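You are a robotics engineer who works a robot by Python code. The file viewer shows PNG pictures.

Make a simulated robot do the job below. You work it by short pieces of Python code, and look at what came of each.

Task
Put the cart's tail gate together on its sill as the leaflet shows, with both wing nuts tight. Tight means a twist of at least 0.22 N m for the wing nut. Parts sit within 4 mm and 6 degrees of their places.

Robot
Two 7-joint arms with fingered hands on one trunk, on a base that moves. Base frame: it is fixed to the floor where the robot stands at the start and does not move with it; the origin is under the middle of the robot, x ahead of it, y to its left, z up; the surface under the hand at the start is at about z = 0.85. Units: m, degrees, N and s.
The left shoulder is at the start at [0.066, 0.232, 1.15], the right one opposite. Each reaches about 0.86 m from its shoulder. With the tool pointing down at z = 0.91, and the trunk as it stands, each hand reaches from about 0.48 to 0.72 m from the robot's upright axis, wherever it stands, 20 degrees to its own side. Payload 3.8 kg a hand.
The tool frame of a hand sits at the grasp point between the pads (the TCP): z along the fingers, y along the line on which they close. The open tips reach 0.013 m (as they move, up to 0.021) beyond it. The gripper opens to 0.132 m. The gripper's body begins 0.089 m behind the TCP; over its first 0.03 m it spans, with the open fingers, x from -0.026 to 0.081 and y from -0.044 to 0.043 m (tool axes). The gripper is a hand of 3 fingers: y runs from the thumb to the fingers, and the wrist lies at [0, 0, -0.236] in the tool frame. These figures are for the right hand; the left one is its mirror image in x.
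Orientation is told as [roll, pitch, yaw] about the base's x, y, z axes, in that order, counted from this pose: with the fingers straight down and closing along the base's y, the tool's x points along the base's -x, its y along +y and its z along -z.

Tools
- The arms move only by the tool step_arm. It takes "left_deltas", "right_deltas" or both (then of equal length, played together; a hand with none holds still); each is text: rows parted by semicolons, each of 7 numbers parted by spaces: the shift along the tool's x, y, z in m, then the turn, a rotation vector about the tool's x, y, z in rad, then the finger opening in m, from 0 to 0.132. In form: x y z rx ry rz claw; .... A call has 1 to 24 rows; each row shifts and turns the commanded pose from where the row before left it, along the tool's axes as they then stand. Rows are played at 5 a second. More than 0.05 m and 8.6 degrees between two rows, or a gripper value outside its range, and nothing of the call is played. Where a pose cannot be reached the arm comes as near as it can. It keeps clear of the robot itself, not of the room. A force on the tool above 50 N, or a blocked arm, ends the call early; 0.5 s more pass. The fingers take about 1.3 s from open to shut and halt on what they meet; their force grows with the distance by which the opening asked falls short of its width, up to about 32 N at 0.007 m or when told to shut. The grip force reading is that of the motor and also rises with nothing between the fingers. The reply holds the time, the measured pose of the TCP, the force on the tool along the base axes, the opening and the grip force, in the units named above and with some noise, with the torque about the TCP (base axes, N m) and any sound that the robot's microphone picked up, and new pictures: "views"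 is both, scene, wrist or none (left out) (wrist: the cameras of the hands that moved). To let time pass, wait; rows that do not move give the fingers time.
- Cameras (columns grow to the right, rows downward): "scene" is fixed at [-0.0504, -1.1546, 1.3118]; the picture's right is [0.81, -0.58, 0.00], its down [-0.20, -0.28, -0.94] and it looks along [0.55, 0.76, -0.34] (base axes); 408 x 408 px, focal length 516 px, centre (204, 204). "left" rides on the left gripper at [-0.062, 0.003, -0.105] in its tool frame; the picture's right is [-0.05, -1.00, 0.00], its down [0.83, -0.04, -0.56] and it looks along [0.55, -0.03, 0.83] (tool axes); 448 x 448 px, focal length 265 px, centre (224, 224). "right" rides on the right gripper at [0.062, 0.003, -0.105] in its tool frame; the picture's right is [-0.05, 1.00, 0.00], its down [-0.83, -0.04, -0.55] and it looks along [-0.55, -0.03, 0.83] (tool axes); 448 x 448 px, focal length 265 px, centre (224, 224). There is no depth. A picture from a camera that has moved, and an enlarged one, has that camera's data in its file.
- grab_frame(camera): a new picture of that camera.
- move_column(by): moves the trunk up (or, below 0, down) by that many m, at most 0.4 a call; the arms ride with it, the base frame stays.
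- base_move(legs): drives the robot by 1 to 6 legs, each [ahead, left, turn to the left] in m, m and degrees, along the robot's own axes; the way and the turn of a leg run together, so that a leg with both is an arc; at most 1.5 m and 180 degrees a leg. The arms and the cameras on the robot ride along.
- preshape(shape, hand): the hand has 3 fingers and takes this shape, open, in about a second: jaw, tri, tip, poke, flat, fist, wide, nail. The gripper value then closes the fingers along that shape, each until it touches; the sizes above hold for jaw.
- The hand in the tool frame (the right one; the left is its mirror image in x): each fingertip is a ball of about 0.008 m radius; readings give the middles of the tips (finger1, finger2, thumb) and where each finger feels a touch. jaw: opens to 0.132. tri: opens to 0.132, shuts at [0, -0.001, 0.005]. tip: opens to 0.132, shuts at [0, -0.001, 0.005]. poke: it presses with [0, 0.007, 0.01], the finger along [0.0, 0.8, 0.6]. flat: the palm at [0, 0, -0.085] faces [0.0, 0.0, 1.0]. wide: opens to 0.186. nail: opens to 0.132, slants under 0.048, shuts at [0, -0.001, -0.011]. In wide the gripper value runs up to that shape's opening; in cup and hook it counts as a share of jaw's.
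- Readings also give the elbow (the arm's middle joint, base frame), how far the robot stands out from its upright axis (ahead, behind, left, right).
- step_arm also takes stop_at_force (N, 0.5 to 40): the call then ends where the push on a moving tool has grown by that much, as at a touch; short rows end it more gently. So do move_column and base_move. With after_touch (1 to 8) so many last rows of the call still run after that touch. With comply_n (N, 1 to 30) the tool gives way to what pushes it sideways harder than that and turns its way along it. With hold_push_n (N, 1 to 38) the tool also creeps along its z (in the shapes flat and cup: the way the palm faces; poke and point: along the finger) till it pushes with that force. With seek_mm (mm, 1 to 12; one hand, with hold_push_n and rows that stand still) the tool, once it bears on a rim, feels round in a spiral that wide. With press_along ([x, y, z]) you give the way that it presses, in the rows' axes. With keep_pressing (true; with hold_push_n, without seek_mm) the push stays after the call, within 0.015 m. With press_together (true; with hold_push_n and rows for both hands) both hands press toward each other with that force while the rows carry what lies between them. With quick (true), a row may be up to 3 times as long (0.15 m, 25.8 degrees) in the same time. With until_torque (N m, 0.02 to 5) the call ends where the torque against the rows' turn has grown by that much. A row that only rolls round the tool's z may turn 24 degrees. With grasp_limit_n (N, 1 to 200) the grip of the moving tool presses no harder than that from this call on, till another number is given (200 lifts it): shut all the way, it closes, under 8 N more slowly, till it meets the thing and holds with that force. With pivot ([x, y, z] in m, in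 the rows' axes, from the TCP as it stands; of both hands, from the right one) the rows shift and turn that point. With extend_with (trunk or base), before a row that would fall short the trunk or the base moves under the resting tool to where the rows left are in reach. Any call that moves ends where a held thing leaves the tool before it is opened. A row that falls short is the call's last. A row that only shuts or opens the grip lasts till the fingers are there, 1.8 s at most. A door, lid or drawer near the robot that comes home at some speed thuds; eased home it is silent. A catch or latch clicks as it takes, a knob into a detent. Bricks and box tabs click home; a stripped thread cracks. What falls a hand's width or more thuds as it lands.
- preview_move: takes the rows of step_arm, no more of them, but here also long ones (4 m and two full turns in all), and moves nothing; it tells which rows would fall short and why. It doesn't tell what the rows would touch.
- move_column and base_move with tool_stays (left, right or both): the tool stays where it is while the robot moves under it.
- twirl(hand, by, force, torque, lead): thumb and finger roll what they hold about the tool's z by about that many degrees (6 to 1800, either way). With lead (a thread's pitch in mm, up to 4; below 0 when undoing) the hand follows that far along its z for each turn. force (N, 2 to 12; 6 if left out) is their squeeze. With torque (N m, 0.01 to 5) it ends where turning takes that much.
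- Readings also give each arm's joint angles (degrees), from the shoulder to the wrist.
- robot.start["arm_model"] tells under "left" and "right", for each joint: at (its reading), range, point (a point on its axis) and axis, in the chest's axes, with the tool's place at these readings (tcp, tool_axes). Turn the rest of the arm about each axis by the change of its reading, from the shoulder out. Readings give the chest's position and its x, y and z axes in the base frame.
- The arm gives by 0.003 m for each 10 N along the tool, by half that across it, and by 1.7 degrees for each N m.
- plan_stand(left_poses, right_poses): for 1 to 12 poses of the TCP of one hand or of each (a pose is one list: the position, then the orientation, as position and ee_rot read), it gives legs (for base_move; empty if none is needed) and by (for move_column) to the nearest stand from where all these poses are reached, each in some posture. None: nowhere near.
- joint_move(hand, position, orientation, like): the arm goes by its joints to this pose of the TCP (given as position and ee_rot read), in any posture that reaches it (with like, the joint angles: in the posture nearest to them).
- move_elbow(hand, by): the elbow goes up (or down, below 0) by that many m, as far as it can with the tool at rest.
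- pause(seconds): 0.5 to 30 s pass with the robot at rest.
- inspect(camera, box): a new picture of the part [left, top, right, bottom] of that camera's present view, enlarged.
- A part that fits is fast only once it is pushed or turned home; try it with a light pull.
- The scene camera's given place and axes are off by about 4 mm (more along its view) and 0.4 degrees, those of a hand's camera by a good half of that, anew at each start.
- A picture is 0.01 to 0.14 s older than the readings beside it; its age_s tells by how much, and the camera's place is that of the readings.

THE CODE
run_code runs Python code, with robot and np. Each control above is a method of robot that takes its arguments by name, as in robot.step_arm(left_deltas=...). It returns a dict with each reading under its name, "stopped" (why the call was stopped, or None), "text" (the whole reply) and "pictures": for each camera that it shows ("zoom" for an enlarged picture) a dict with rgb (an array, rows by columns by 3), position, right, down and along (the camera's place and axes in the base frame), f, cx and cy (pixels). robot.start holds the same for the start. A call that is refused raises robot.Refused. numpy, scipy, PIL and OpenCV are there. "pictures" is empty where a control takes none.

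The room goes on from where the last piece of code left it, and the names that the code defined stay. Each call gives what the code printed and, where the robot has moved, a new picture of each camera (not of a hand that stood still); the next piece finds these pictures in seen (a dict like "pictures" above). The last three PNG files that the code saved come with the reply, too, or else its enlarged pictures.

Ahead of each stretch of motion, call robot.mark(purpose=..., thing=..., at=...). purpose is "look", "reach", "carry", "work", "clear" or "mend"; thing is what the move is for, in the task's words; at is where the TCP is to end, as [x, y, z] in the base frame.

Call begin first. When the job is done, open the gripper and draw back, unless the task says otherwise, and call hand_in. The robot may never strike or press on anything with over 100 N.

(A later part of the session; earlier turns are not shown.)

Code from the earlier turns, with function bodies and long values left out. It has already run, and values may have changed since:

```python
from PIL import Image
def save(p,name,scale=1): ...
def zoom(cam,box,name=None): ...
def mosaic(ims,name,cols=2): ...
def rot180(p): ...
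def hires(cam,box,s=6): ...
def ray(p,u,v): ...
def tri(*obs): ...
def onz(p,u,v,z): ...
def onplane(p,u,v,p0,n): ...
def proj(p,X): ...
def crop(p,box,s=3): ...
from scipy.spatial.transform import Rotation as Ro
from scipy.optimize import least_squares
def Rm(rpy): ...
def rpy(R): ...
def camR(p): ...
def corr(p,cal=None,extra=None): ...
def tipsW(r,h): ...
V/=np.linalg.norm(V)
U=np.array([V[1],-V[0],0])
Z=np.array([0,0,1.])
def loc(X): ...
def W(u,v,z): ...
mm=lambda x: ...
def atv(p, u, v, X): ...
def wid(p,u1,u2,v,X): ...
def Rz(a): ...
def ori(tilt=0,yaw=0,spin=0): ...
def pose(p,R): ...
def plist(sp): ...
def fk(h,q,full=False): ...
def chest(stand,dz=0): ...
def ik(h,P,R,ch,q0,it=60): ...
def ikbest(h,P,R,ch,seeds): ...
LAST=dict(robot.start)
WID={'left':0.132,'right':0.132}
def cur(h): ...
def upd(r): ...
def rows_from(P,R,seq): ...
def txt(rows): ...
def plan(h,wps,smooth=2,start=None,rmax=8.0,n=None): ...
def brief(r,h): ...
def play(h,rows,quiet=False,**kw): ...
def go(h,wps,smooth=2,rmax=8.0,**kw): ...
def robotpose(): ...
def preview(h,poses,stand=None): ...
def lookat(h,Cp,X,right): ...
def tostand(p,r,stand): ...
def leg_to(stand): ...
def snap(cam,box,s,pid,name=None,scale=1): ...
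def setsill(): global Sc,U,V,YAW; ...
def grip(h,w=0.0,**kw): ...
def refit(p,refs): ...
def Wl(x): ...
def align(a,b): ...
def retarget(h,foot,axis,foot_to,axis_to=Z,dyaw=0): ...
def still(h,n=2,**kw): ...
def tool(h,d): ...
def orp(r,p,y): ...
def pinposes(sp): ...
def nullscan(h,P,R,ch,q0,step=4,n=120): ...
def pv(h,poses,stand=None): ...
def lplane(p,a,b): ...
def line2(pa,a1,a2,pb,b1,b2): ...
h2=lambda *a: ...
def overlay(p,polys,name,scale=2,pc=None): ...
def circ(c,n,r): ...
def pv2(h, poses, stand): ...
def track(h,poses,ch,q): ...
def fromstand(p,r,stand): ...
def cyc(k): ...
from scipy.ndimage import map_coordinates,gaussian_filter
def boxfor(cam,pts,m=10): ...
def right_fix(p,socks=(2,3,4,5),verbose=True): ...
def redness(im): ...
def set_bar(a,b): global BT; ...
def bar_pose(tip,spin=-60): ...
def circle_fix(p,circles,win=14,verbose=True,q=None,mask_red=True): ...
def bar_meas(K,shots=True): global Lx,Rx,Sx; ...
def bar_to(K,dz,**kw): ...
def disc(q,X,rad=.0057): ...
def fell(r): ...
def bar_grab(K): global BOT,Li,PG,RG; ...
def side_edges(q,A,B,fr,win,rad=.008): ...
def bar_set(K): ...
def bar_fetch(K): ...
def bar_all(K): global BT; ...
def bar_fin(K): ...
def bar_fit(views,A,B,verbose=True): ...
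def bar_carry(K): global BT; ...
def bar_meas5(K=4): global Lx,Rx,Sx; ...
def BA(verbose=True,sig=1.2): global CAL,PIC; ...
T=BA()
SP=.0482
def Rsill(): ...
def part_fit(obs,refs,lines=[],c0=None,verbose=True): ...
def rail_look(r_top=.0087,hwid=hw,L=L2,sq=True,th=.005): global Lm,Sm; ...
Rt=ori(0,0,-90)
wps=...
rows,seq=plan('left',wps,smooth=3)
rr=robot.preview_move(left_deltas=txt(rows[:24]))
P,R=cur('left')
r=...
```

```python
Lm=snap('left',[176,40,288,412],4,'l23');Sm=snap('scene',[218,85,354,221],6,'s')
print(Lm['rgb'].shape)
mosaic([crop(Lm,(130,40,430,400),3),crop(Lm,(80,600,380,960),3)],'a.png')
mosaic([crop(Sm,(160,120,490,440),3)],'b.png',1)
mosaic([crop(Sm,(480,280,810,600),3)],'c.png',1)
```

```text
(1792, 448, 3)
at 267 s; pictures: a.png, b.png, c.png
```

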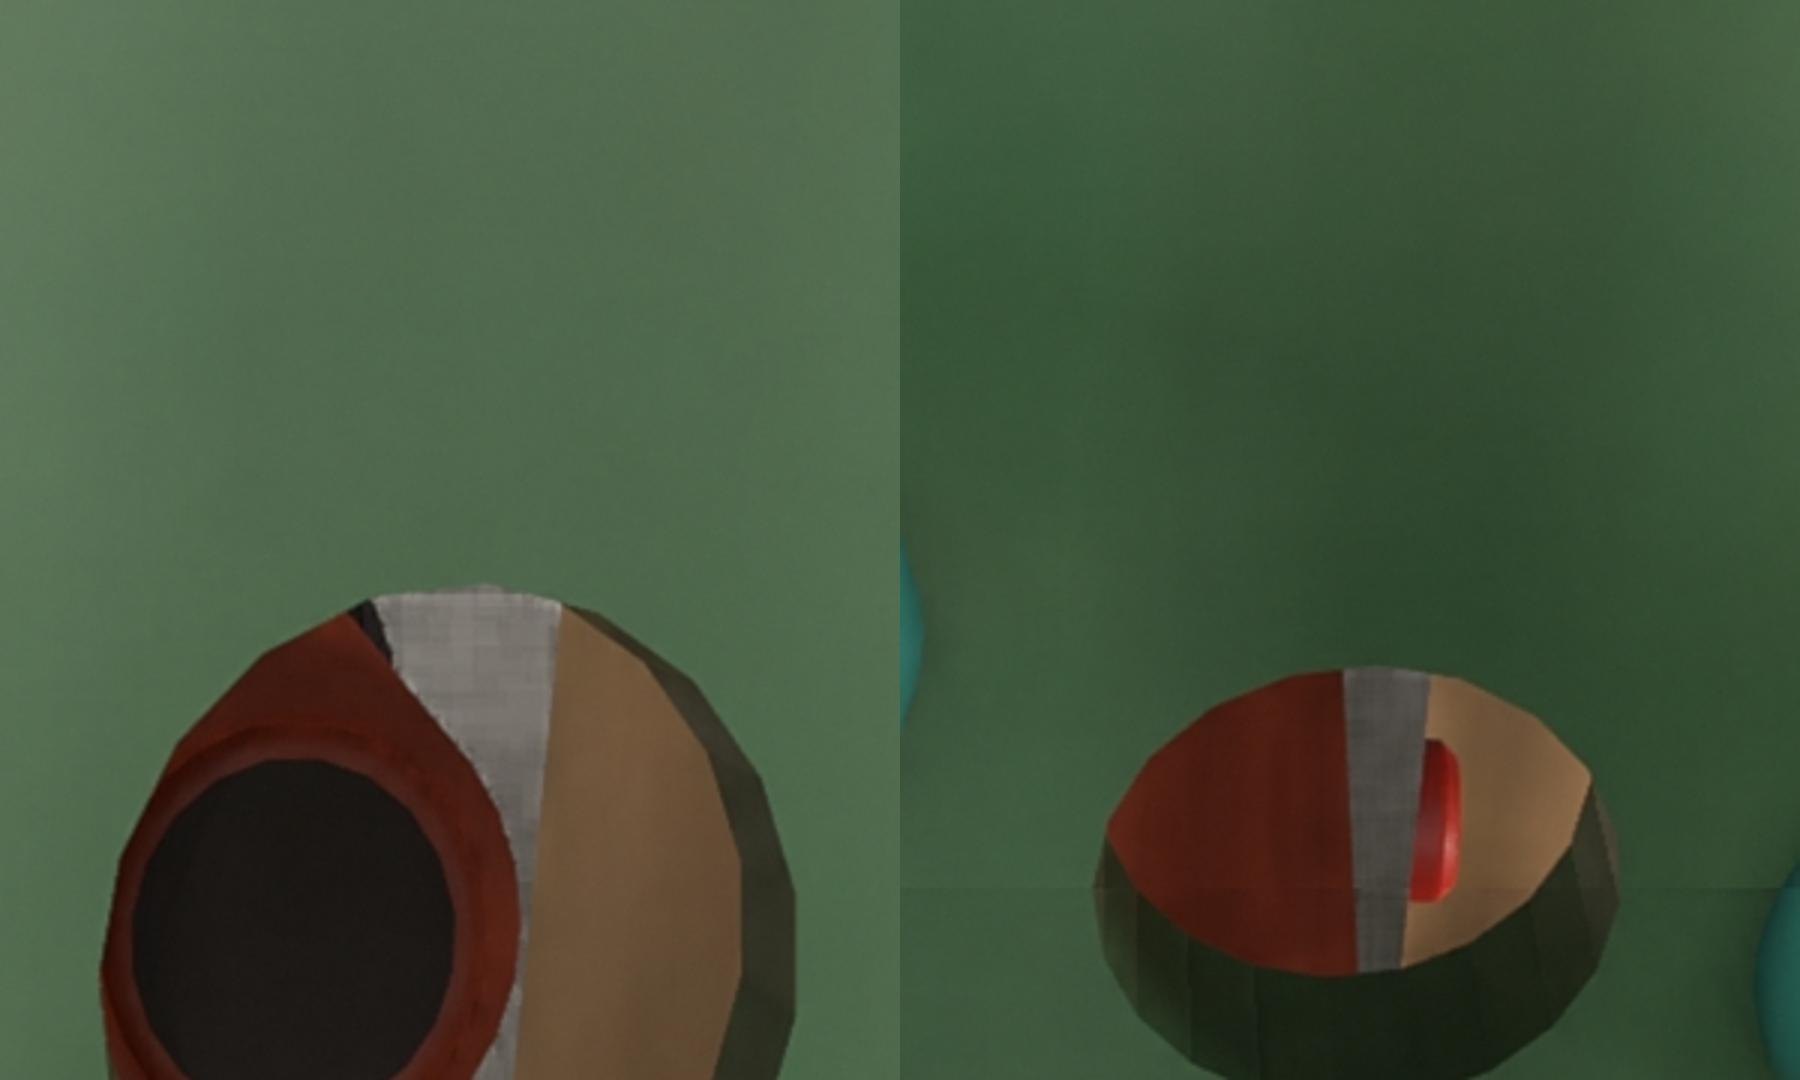

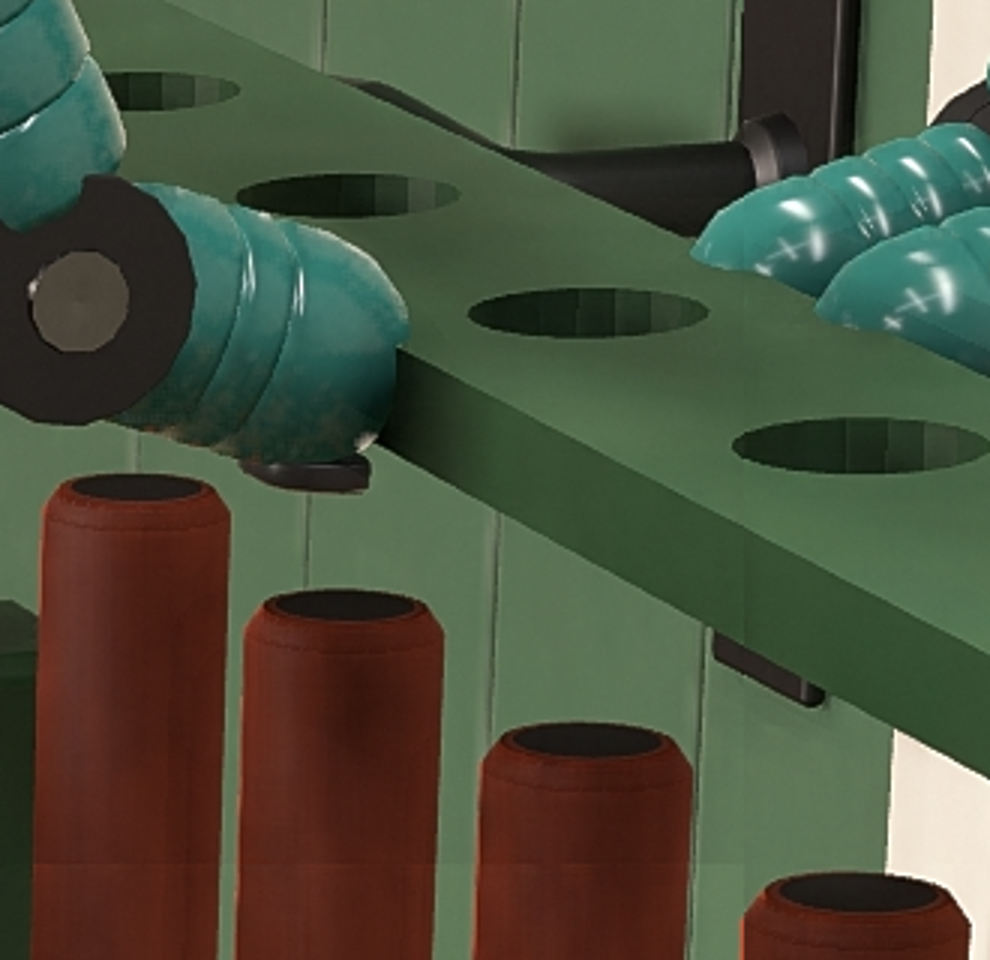

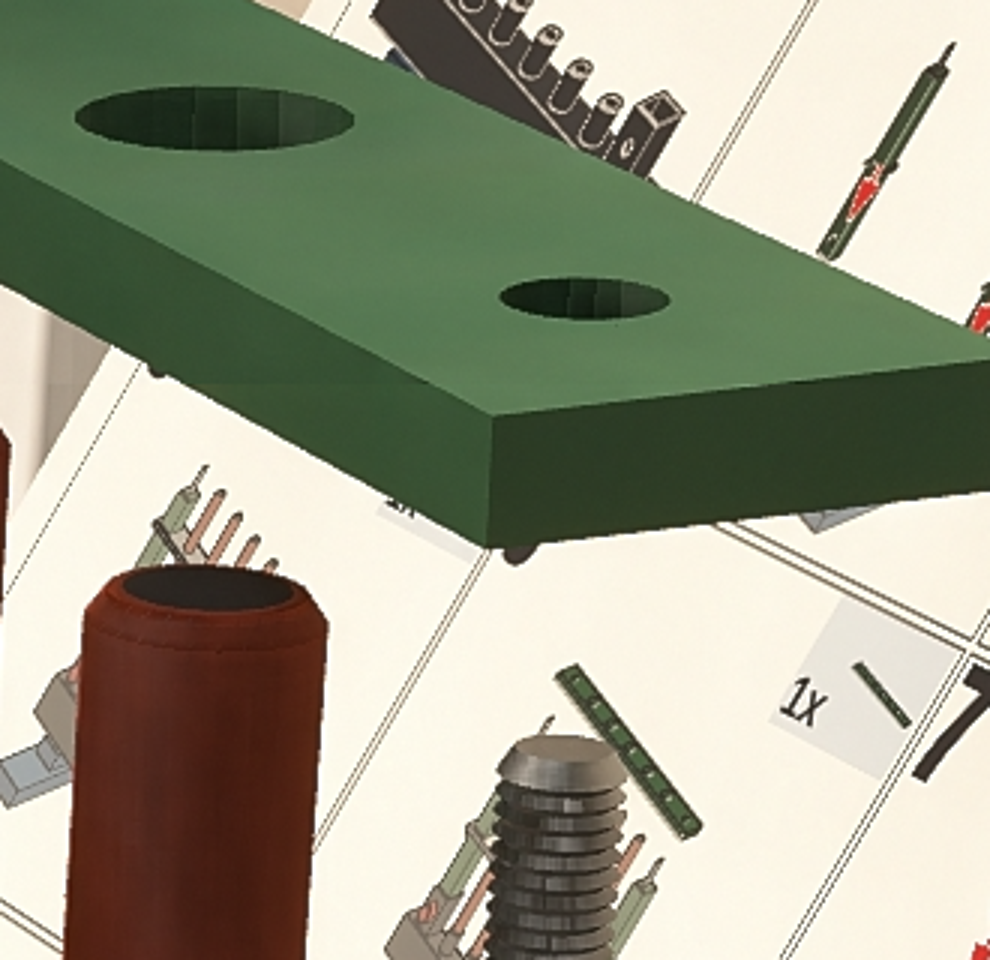

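```python
def rim_centre(q,c,n,rad,win=10,it=3):
    """returns the pixel of the circle's projected centre after shifting the projected circle onto the rim"""
    im=np.stack([gaussian_filter(q['rgb'][...,k].astype(float),0.8) for k in range(3)],-1)
    cc=proj(q,c);pts=np.array([proj(q,x) for x in circ(c,n,rad)]);sh=np.zeros(2)
    for w in [win,max(4,win/2),3][:it]:
        N=[];D=[]
        for i in range(48):
            t=pts[i+1]-pts[i-1 if i else 47];nn=np.array([t[1],-t[0]])/np.linalg.norm(t);nn*=np.sign(nn@(pts[i]-cc))
            s=np.arange(w,-w,-.25);uv=pts[i]+sh+s[:,None]*nn
            if uv.min()<2 or uv[:,0].max()>im.shape[1]-3 or uv[:,1].max()>im.shape[0]-3: continue
            pr=np.stack([map_coordinates(im[...,k],[uv[:,1]-.5,uv[:,0]-.5],order=1) for k in range(3)],-1)
            o=pr[:3].mean(0)
            if not(o[1]>o[0]+12 and o[1]>o[2]+12): continue
            gr=np.linalg.norm(np.gradient(pr,axis=0),axis=1);js=np.where(gr>max(0.9,0.35*gr.max()))[0]
            if len(js)==0: continue
            j=js[0]
            while j+1<len(gr) and gr[j+1]>gr[j]: j+=1
            if j<2 or j>len(s)-3: continue
            N.append(nn);D.append(s[j])
        if len(D)<8: return None
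        N=np.array(N);D=np.array(D);s_=least_squares(lambda x:np.append(N@x[:2]+x[2]-D,x[2]*.7),np.zeros(3),loss='cauchy',f_scale=.6);sh+=s_.x[:2]
    return cc+sh,len(D),s_.x[2],np.sqrt(np.median(s_.fun**2))
T['studR']=W(-0.0006,-0.1438,1.1513)
Lm=snap('left',[0,0,448,448],3,'l23')
HP=lambda k:np.array([0,k*SP,0]);HE=lambda s:np.array([0,s*0.1452,0])
obs=[(Sm,HP(1),276,185),(Sm,HP(0),356,224.3),(Sm,HP(-1),447.3,268.3),(Sm,HP(-2),551.7,319.3),(Sm,HE(-1),675,379.5)]
obs+=[(Lm,X,a/.75,b/.75) for X,a,b in [(HP(-1),553.5,204),(HP(0),526,503.5),(HP(1),510.5,682.5),(HP(2),499.5,802.5),(HE(1),492,890.5)]]
refs=[(Lm,T['top4'],524.5/.75,198.5/.75)]
c,Rp,ex=part_fit(obs,refs,c0=W(0,0,1.184))
ql=corr(Lm,None,ex['left']);qs=corr(Sm)
obs2=[]
for p,q,items in [(Lm,ql,[(HP(-1),.0087),(HP(0),.0087),(HP(1),.0087),(HP(2),.0087),(HE(1),.00475)]),(Sm,qs,[(HP(0),.0087),(HP(-1),.0087),(HP(-2),.0087),(HE(-1),.00475)])]:
    for X,rad in items:
        o=rim_centre(q,c+Rp@X,Rp[:,2],rad,win=8 if p is Lm else 5)
        print(p['cam'],X,o)
        if o: obs2.append((p,X,*o[0]))
d=disc(dict(ql),T['top4']);print(d)
for n,px in [('top1',(205.3,282.3)),('top2',(274.7,321.3)),('top3',(355.7,366.7)),('top4',(445.7,417.3)),('top5',(549.3,476)),('studR',(667.7,529))]: print(n,np.round(np.array(px)-proj(qs,T[n]),1))
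c,Rp,ex=part_fit(obs2,[(Lm,T['top4'],*d[1])],c0=c)
```

```text
centre [  -2.4   -1.8 1182. ] rot(u,v,z) [ 0.56  0.15 -0.22] wrist [1.4 0.9 0.6] [ 0.03  0.01 -0.2 ]
[ 0.4 -0.   0.6 -0.1  0.5  0.3  0.6  0.2 -0.1 -0.1  0.2  0.6  0.8 -0.6  0.   0.3  0.2  0.6 -0.2 -0.6 -0.8 -0.3]
left [ 0.     -0.0482  0.    ] (array([737.4576, 279.1489]), 48, np.float64(0.692587396822955), np.float64(0.32601008040407786))
left [0. 0. 0.] (array([701.8637, 674.1903]), 43, np.float64(0.22684625027780628), np.float64(0.37423485424997927))
left [0.     0.0482 0.    ] (array([680.4518, 912.581 ]), 42, np.float64(0.08818782662385405), np.float64(0.6175128654608943))
left [0.     0.0964 0.    ] (array([ 666.7558, 1071.2288]), 48, np.float64(0.3975390191351231), np.float64(0.5675794434844128))
left [0.     0.1452 0.    ] (array([ 656.2747, 1187.7461]), 48, np.float64(0.18912736761818114), np.float64(0.4141965065750197))
scene [0. 0. 0.] (array([356.8243, 224.5831]), 48, np.float64(0.8672413327154486), np.float64(0.6810005916546812))
scene [ 0.     -0.0482  0.    ] (array([447.5805, 268.6686]), 48, np.float64(1.0086178202416989), np.float64(0.6915183931061034))
scene [ 0.     -0.0964  0.    ] (array([551.7582, 319.4929]), 48, np.float64(1.1063910254789093), np.float64(0.7436617297299775))
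scene [ 0.     -0.1452  0.    ] (array([675.0141, 379.7138]), 48, np.float64(0.7514491776690949), np.float64(0.4912938384749417))
(np.float64(5.6169676259875075e-05), array([698.7269, 264.6732]), np.float64(0.005647288085735876))
top1 [ 0.3 -0.1]
top2 [ 0.  -0.3]
top3 [0.1 0.1]
top4 [-0.5 -0.2]
top5 [-0.4 -0.3]
studR [ 2.4 -1.8]
centre [  -2.2   -1.3 1181.9] rot(u,v,z) [ 0.58  0.18 -0.22] wrist [0.9 0.6 0.7] [-0.04  0.16 -0.03]
[-0.2  0.   0.1 -0.1  0.3 -0.1 -0.1  0.5  0.  -0.4 -0.1 -0.3  0.2  0.1  0.3  0.2 -0.4 -0.1  0.1  0.1]
at 267 s; pictures: 806_zoom.png, 807_zoom.png, 808_zoom.png
```

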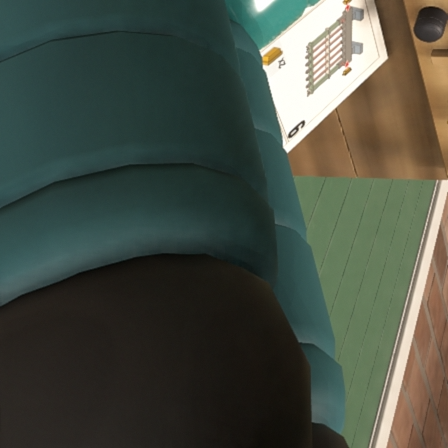

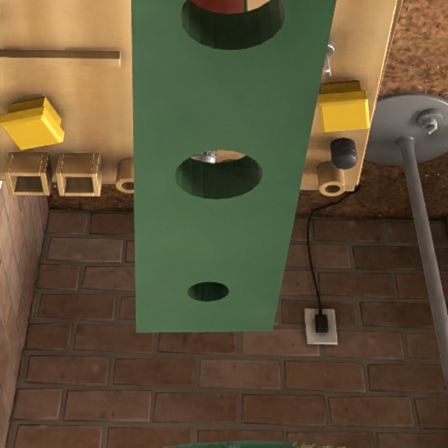

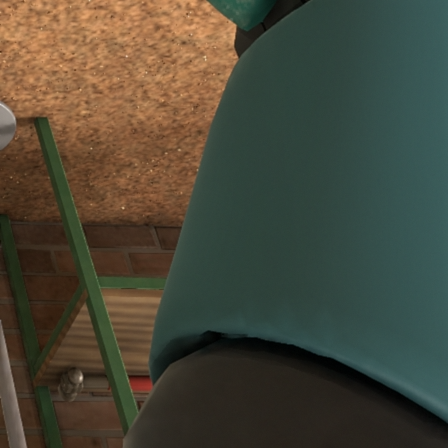

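```python
def rail_measure(c,Rp,pid):
    global Lm,Sm
    Lm=snap('left',[150,0,299,448],3,pid);Sm=snap('scene',[218,85,354,221],6,'s')
    ql=corr(Lm,None,EX['left']);qs=corr(Sm);obs2=[]
    for p,q,items in [(Lm,ql,[(HP(-1),.0087),(HP(0),.0087),(HP(1),.0087),(HP(2),.0087),(HE(1),.00475)]),(Sm,qs,[(HP(0),.0087),(HP(-1),.0087),(HP(-2),.0087),(HE(-1),.00475)])]:
        for X,rad in items:
            o=rim_centre(q,c+Rp@X,Rp[:,2],rad,win=12 if p is Lm else 9)
            if o and o[1]>20: obs2.append((p,X,*o[0]))
            else: print('miss',p['cam'],X)
    d=disc(dict(ql),T['top4']);print(d)
    c,Rp,ex=part_fit(obs2,[(Lm,T['top4'],*d[1])] if d else [],c0=c)
    ql=corr(Lm,None,ex['left'])
    polys=[(circ(c+Rp@HP(k),Rp[:,2],.0087),(255,255,0)) for k in range(-2,3)]+[(circ(c+Rp@HE(s),Rp[:,2],.00475),(255,255,0)) for s in (1,-1)]+[(circ(T['top%d'%i],Z,.0057),(0,255,255)) for i in range(1,6)]
    overlay(Lm,polys,'a.png',1,ql);overlay(Sm,polys,'b.png',1,qs)
    return c,Rp,ex
def carry_part(c,Rp,c_to,Rp_to,h='left'):
    P,R=cur(h);Q=Rp_to@Rp.T;return c_to+Q@(P-c),Q@R
def follow(c,Rp,old,h='left'):
    P,R=cur(h);Q=R@old[1].T;return P+Q@(c-old[0]),Q@Rp
EX=ex
old=cur('left');Pt,Rt=carry_part(c,Rp,W(0.0002,0.0014,1.1645),Rsill())
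r=go('left',[(Pt,Rt,0.0,0.004)],smooth=1,stop_at_force=3)
c,Rp=follow(c,Rp,old);print('predicted',mm(loc(c)))
c,Rp,EX=rail_measure(c,Rp,'l24')
```

```text
t 268.8 stop None left loc [   0.5    3.6 1150.7] rpy [  0.3  -0.6 -90.1] w 0.0261 gf 29.6 F(uvz) [ 0.2 -0.7 -6.7] T [-0.02 -0.04 -0.01] q [121.6, 34.7, -78.8, 79.0, -64.3, 94.5, -107.7]
    left_touch : [[-0.0123, 0.015, -0.0109], [0.0119, 0.0147, -0.0107], [-0.0005, -0.0191, -0.0119]]
    left joints allow a turn about the tool's z of : [70.0, -320.0]
predicted [  -1.     2.3 1163. ]
(np.float64(0.002429866403725542), array([270.8001, 248.1785]), np.float64(0.005830515039268089))
centre [  -0.7    2.8 1163.7] rot(u,v,z) [-0.26 -0.41 -0.08] wrist [-1.   0.7  1.2] [-0.03 -0.01 -0.22]
[-0.2  0.1  0.4 -0.1  0.2 -0.1 -0.1  0.4  0.  -0.3  0.1 -0.3  0.7  0.1 -0.2  0.1 -0.3 -0.  -0.2  0.1]
at 269 s; pictures: scene, left, a.png, b.png
```

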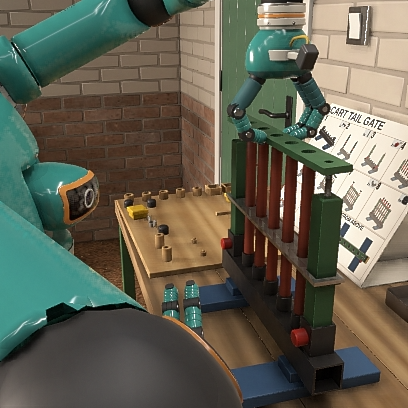

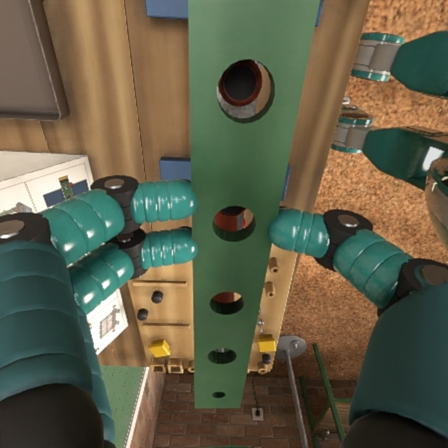

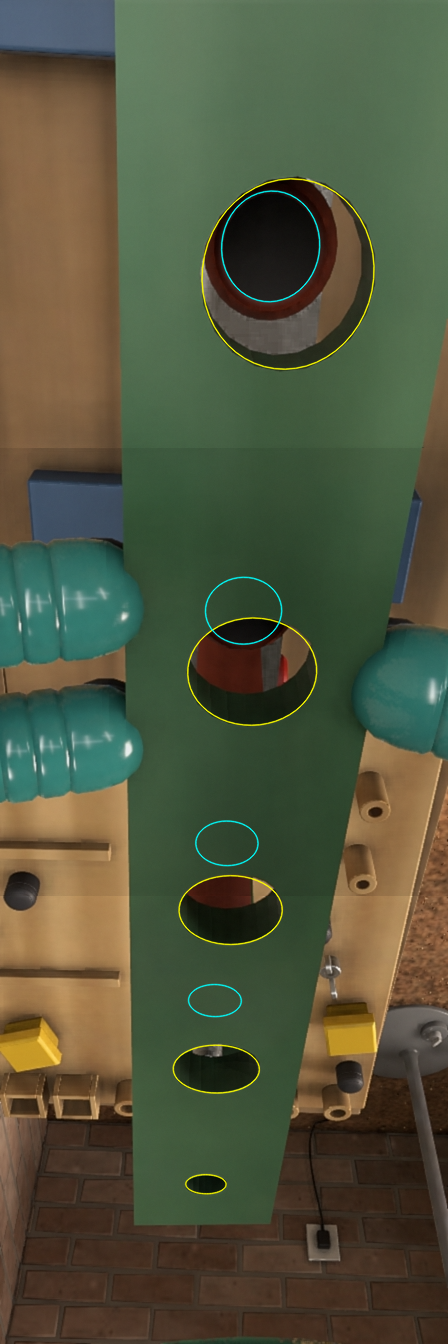

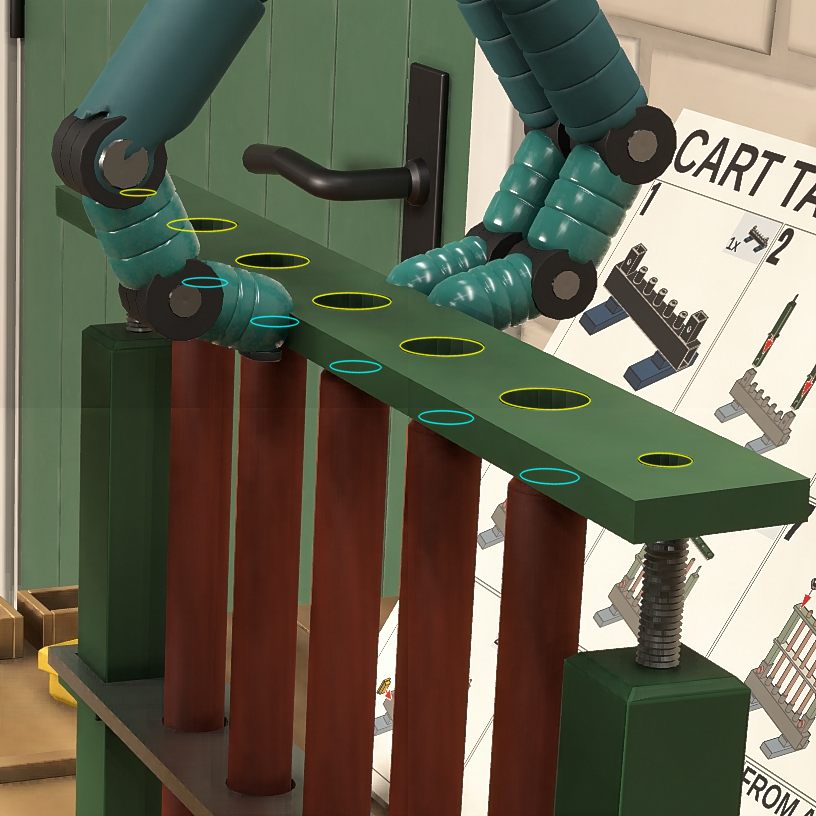

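```python
old=cur('left')
Q=Ro.from_rotvec(0.5*Ro.from_matrix(Rsill()@Rp.T).as_rotvec()).as_matrix()
P1,R1_=carry_part(c,Rp,W(0.0002,0.0014,1.1600),Q@Rp)
r=go('left',[(P1,R1_,0.0,0.0015),(P1-0.010*Z,R1_,0.0,0.003)],smooth=1,stop_at_force=2.5)
c,Rp=follow(c,Rp,old);print('predicted',mm(loc(c)))
Sm=snap('scene',[218,85,354,221],6,'s','b.png')
```

```text
t 270.6 stop None left loc [   2.9    1.2 1137.1] rpy [ -0.   -0.6 -89.9] w 0.0256 gf 30.0 F(uvz) [-0.   0.3 -5.6] T [ 0.01  0.   -0.02] q [120.5, 34.1, -79.3, 79.2, -65.0, 93.5, -107.2]
    left_touch : [[-0.0113, 0.014, -0.0106], [0.0123, 0.0143, -0.01], [0.0, -0.0188, -0.0124]]
    left joints allow a turn about the tool's z of : [70.0, -320.0]
predicted [   1.7    0.4 1150.1]
at 271 s; pictures: scene, left, b.png
```

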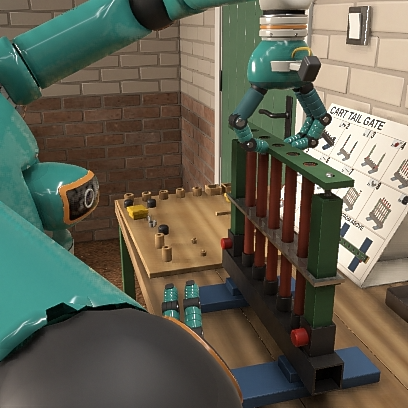

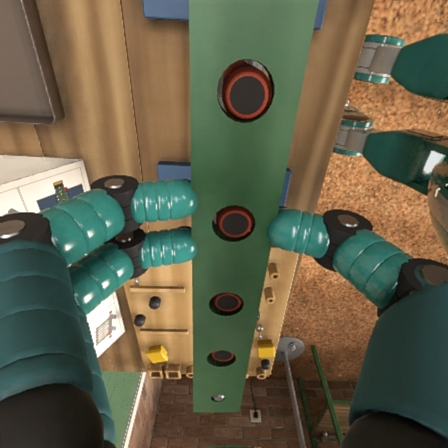

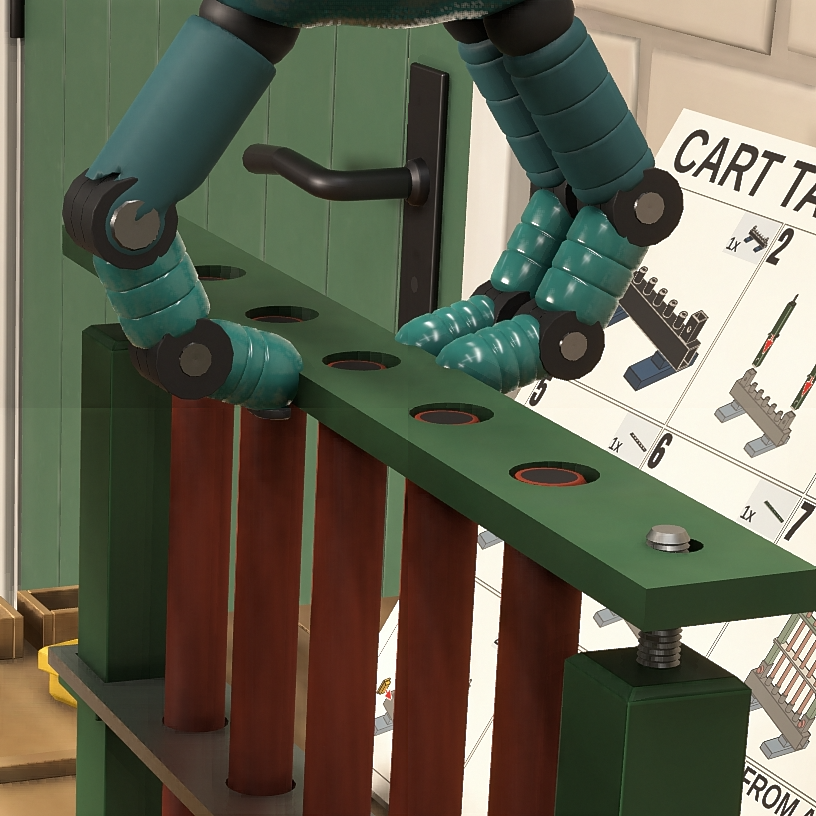

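```python
P,R=cur('left')
r=go('left',[(P-0.012*Z-0.0006*U+0.0003*V,R,0.0,0.004),(P-0.021*Z-0.0006*U+0.0003*V,R,0.0,0.0018)],smooth=1,stop_at_force=5.5)
Sm=snap('scene',[218,105,354,241],6,'s','b.png')
```

```text
t 273.2 stop stopped in row 10 (left hand): the force on the tool changed by as much as was asked; the commanded pose now lies on the row's line, as far along as the tool got left loc [   2.9    1.5 1121.4] rpy [ -0.1  -0.6 -89.9] w 0.0259 gf 30.0 F(uvz) [-0.6  0.1 -3.6] T [0.04 0.01 0.02] q [119.8, 34.4, -80.9, 81.1, -65.3, 91.3, -106.7]
    left_touch : [[-0.0125, 0.0149, -0.011], [0.0121, 0.0152, -0.0113], [0.0001, -0.0194, -0.0113]]
    left joints allow a turn about the tool's z of : [70.0, -320.0]
    stopped in row 10 (left hand) : the force on the tool changed by as much as was asked; the commanded pose now lies on the row's line, as far along as the tool got
at 273 s; pictures: scene, left, b.png
```

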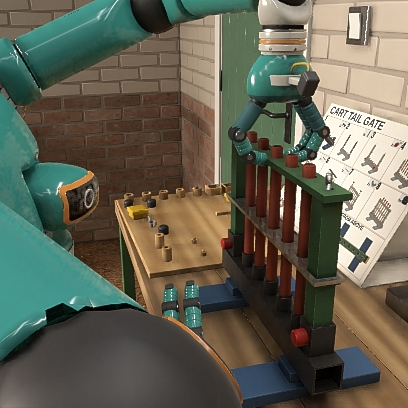

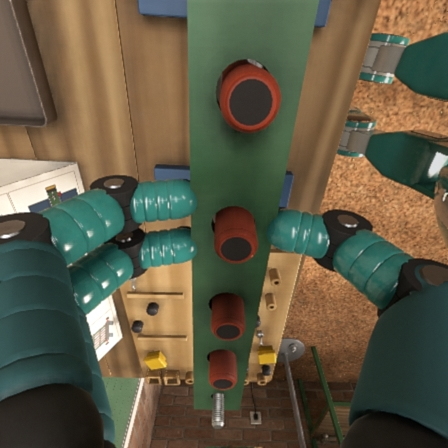

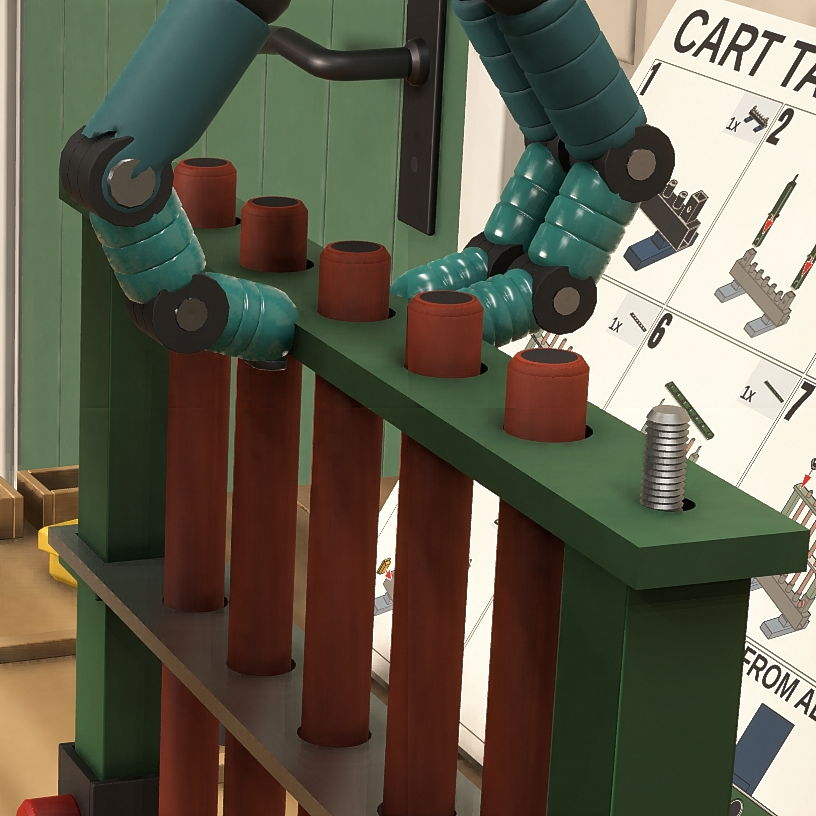

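```python
b=boxfor('scene',[T['w2']+0.03*Z,T['w2']-0.02*Z],12);print(b)
cx,cy=(b[0]+b[2])//2,(b[1]+b[3])//2
Sw=snap('scene',[cx-34,cy-34,cx+34,cy+34],6,'s','a.png',2.5)
ims=[]
for nm in ['L1','Lc','Lk','Lw','Lr','R1']:
    try:
        p=globals()[nm];q=corr(p)
        for k in ['w1','w2']:
            uv=proj(q,T[k]);d=(T[k]-q['position'])@q['along'];rad=int(q['f']*0.035/d)
            H,Wd=p['rgb'].shape[:2]
            if d>0 and 0<uv[0]<Wd and 0<uv[1]<H:
                print(nm,k,uv,rad)
                im=Image.fromarray(p['rgb']).crop((int(uv[0]-rad),int(uv[1]-rad),int(uv[0]+rad),int(uv[1]+rad))).resize((400,400),Image.BICUBIC);ims.append(np.array(im))
    except Exception as e: print(nm,e)
mosaic(ims,'b.png',3)
snap('scene',[290,140,408,276],6,'s','c.png')
```

```text
[139, 197, 164, 242]
L1 w2 [1019.4355  229.8695] 130
Lc w2 [595.6946 657.7785] 72
Lk w2 [694.9459 289.6213] 90
Lw w2 [221.1217 414.0982] 333
R1 w1 [112.7294 647.7799] 60
R1 w2 [603.398  339.6082] 73
at 273 s; pictures: a.png, b.png, c.png
```

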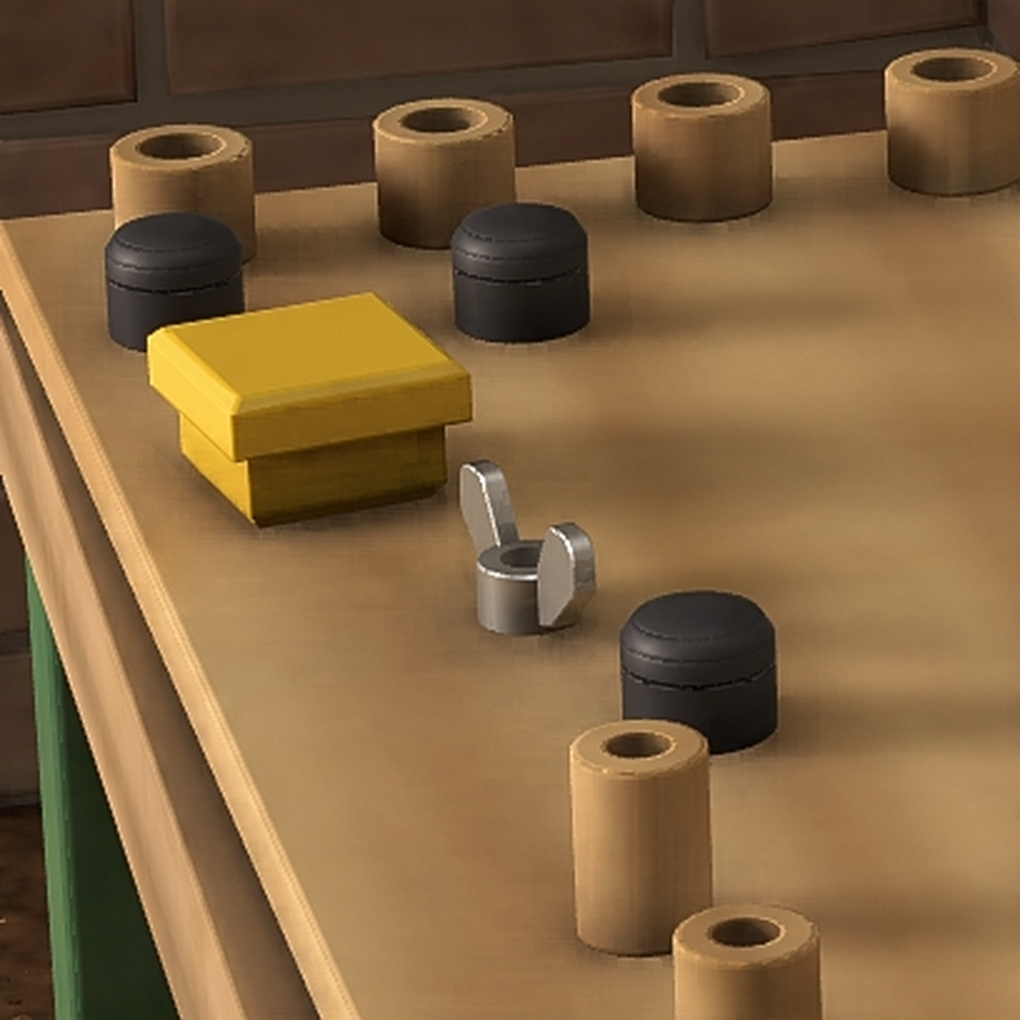

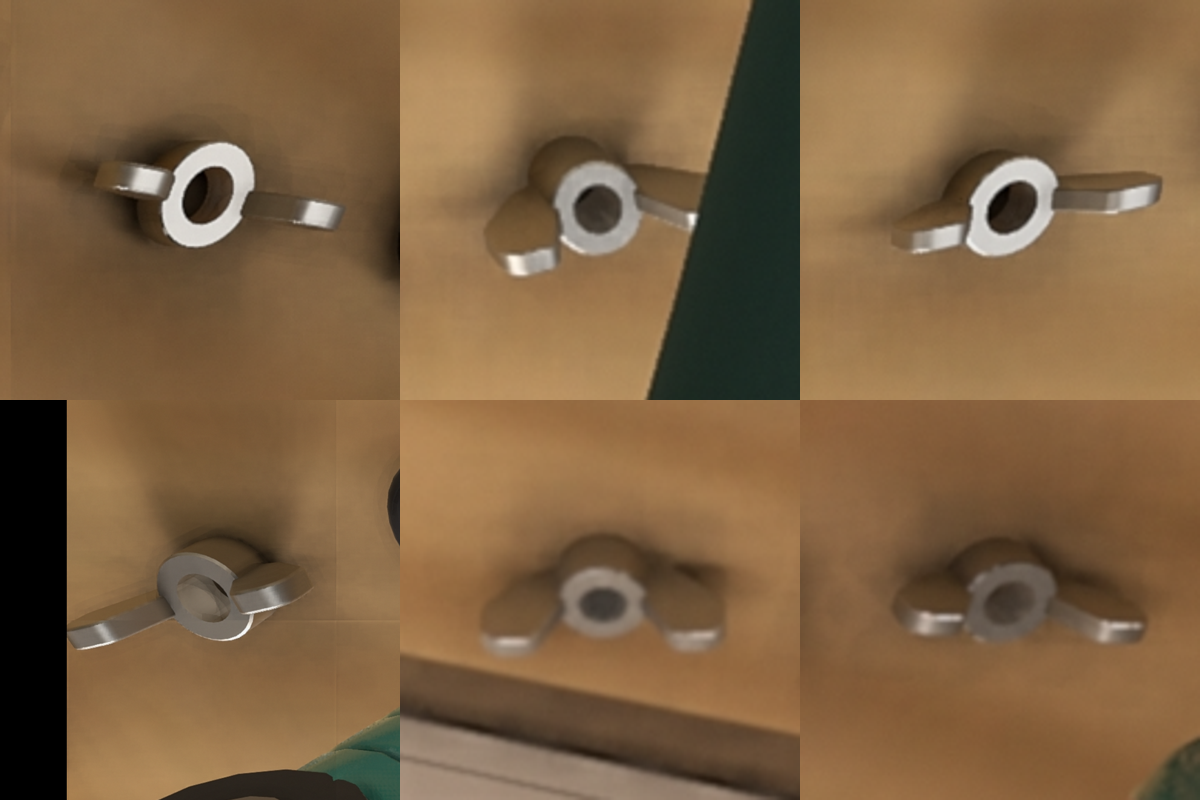

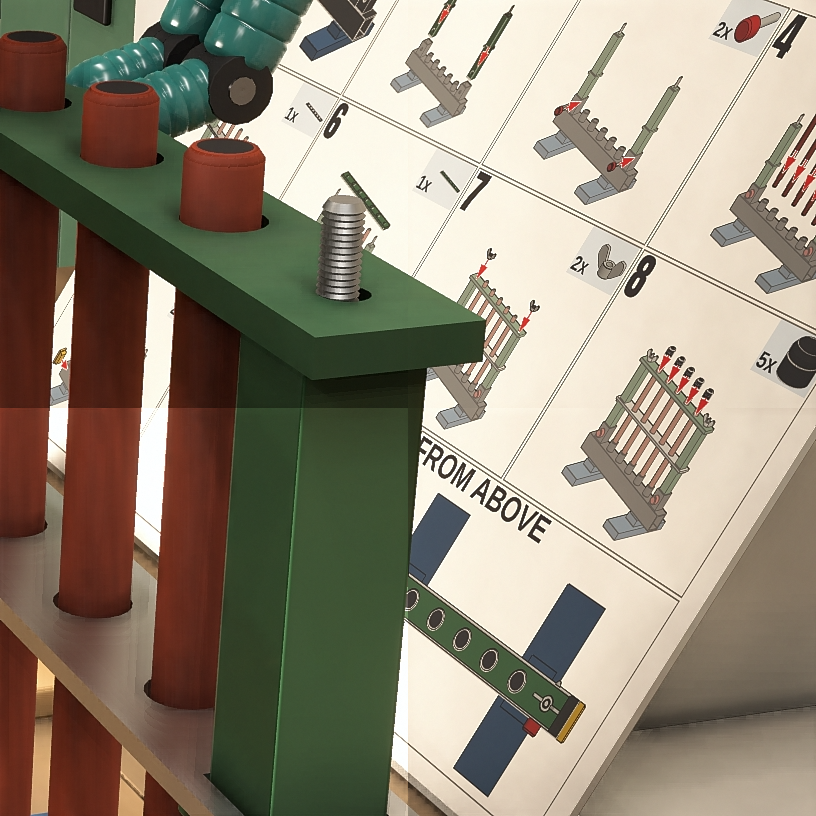

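```python
robot.mark(purpose='clear',thing='top rail',at=[float(x) for x in W(0.003,0.02,1.18)])
try:
    r=upd(robot.preshape(shape='tri',hand='left'));WID['left']=0.132;brief(r,'left')
except robot.Refused as e: print('refused',e)
# wing direction from earlier pictures
for nm,pts in [('Lk',[(120,238),(342,190)]),('L1',[(128,178),(325,216)])]:
    p=globals()[nm];q=corr(p);uv=proj(q,T['w2']);d=(T['w2']-q['position'])@q['along'];rad=int(q['f']*0.035/d)
    X=[loc(onz(q,int(uv[0]-rad)+a*2*rad/400,int(uv[1]-rad)+b*2*rad/400,0.8835)) for a,b in pts];dd=X[0]-X[1]
    print(nm,mm(X),mm((X[0]+X[1])/2),np.degrees(np.arctan2(dd[1],dd[0])))
Sm=snap('scene',[218,105,354,241],6,'s','b.png')
```

```text
t 274.1 stop None left loc [   3.     1.4 1121.2] rpy [ -0.   -0.6 -89.9] w 0.1254 gf 0.0 F(uvz) [ 0.2  1.5 -0.6] T [0.   0.02 0.  ] q [119.8, 34.4, -80.9, 81.1, -65.4, 91.2, -106.6]
Lk [[-104.4  480.   883.5]
 [ -95.1  445.4  883.5]] [-99.8 462.7 883.5] 104.89842292836818
L1 [[-103.5  480.1  883.5]
 [ -94.6  446.1  883.5]] [-99.  463.1 883.5] 104.64292910703874
at 274 s; pictures: scene, left, b.png
```

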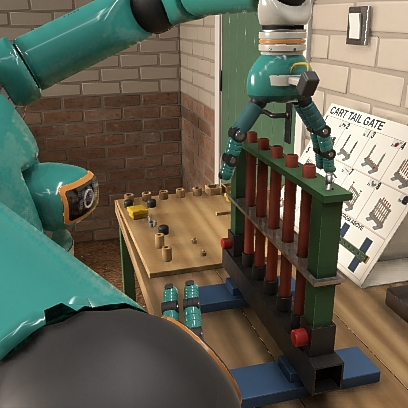

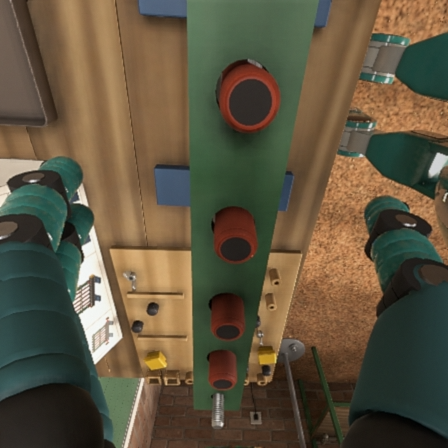

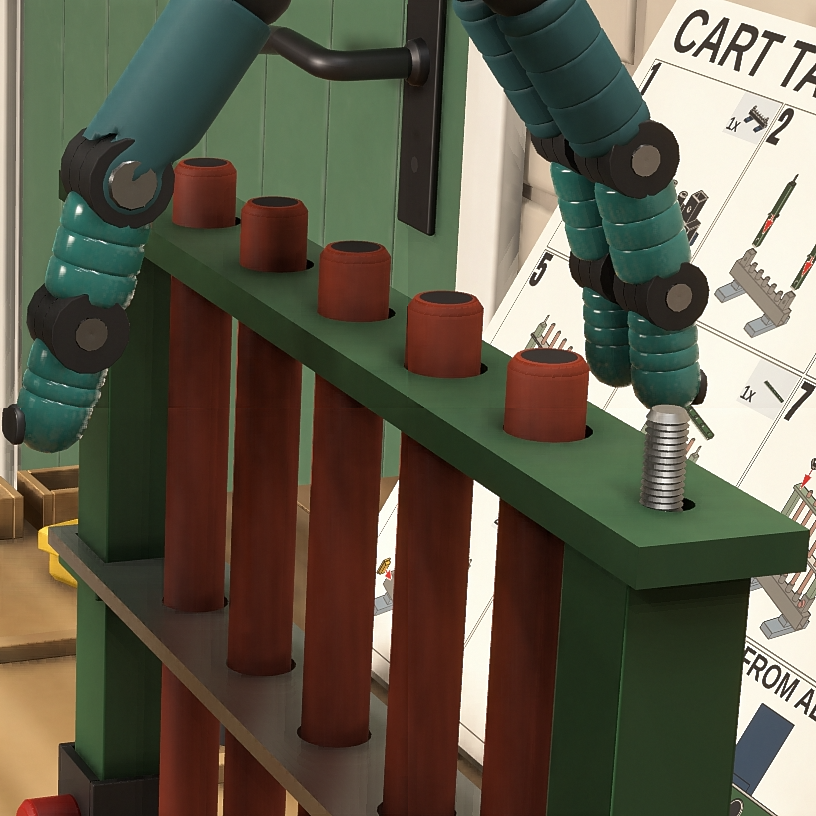

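```python
NY=0.0035
def nutpose(c,spin,z):
    R=ori(0,0,spin);P=np.array([c[0],c[1],z])-R[:,1]*NY;return P,R
c2=W(-0.0994,0.4625,0.872);Ph,Rh=nutpose(c2,104.8,0.912)
robot.mark(purpose='reach',thing='wing nut',at=[float(x) for x in nutpose(c2,104.8,0.877)[0]])
wps=[(W(0.002,0.015,1.178),ori(0,0,-88),0.125,0.025),(W(-0.01,0.25,1.178),ori(0,0,-5),0.06,0.035),(W(-0.085,0.44,1.0),ori(0,0,85),0.03,0.035),(Ph+0.02*Z,Rh,0.028,0.025),(Ph,Rh,0.028,0.012)]
rows,seq=plan('left',wps,smooth=2,rmax=8.3)
print(len(rows));print([tuple(mm(loc(p)).round()) for p,_,_ in seq[:8]])
print(pv('left',[(p,r_) for p,r_,w in seq[::2]]+[(Ph,Rh)]))
print(max(np.degrees(np.linalg.norm(r_[3:6])) for r_ in rows))
```

```text
30
[(np.float64(3.0), np.float64(3.0), np.float64(1128.0)), (np.float64(3.0), np.float64(7.0), np.float64(1145.0)), (np.float64(2.0), np.float64(15.0), np.float64(1166.0)), (np.float64(1.0), np.float64(31.0), np.float64(1177.0)), (np.float64(0.0), np.float64(53.0), np.float64(1178.0)), (np.float64(-1.0), np.float64(76.0), np.float64(1178.0)), (np.float64(-2.0), np.float64(100.0), np.float64(1178.0)), (np.float64(-4.0), np.float64(123.0), np.float64(1178.0))]
every row is in reach
8.232540425703089
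at 274 s; pictures: scene
```

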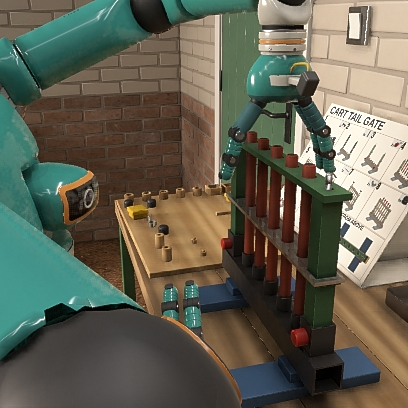

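```python
r=play('left',rows)
print(LAST['left_fingertips'])
Ln=snap('left',[150,100,299,300],3,'l25','a.png',2)
```

```text
t 281.3 stop None left loc [-98.  462.2 909.3] rpy [  0.2   0.1 104.9] w 0.0284 gf 0.1 F(uvz) [-0.2 -0.2  0.8] T [-0.03 -0.02 -0.02] q [101.8, 103.6, -115.3, 119.2, -84.8, 62.1, 46.5]
    left joints allow a turn about the tool's z of : [210.0, -120.0]
[[-0.012, 0.0224, 0.0054], [0.0123, 0.0224, 0.0054], [0.0006, -0.0229, 0.0041]]
at 281 s; pictures: scene, left, a.png
```

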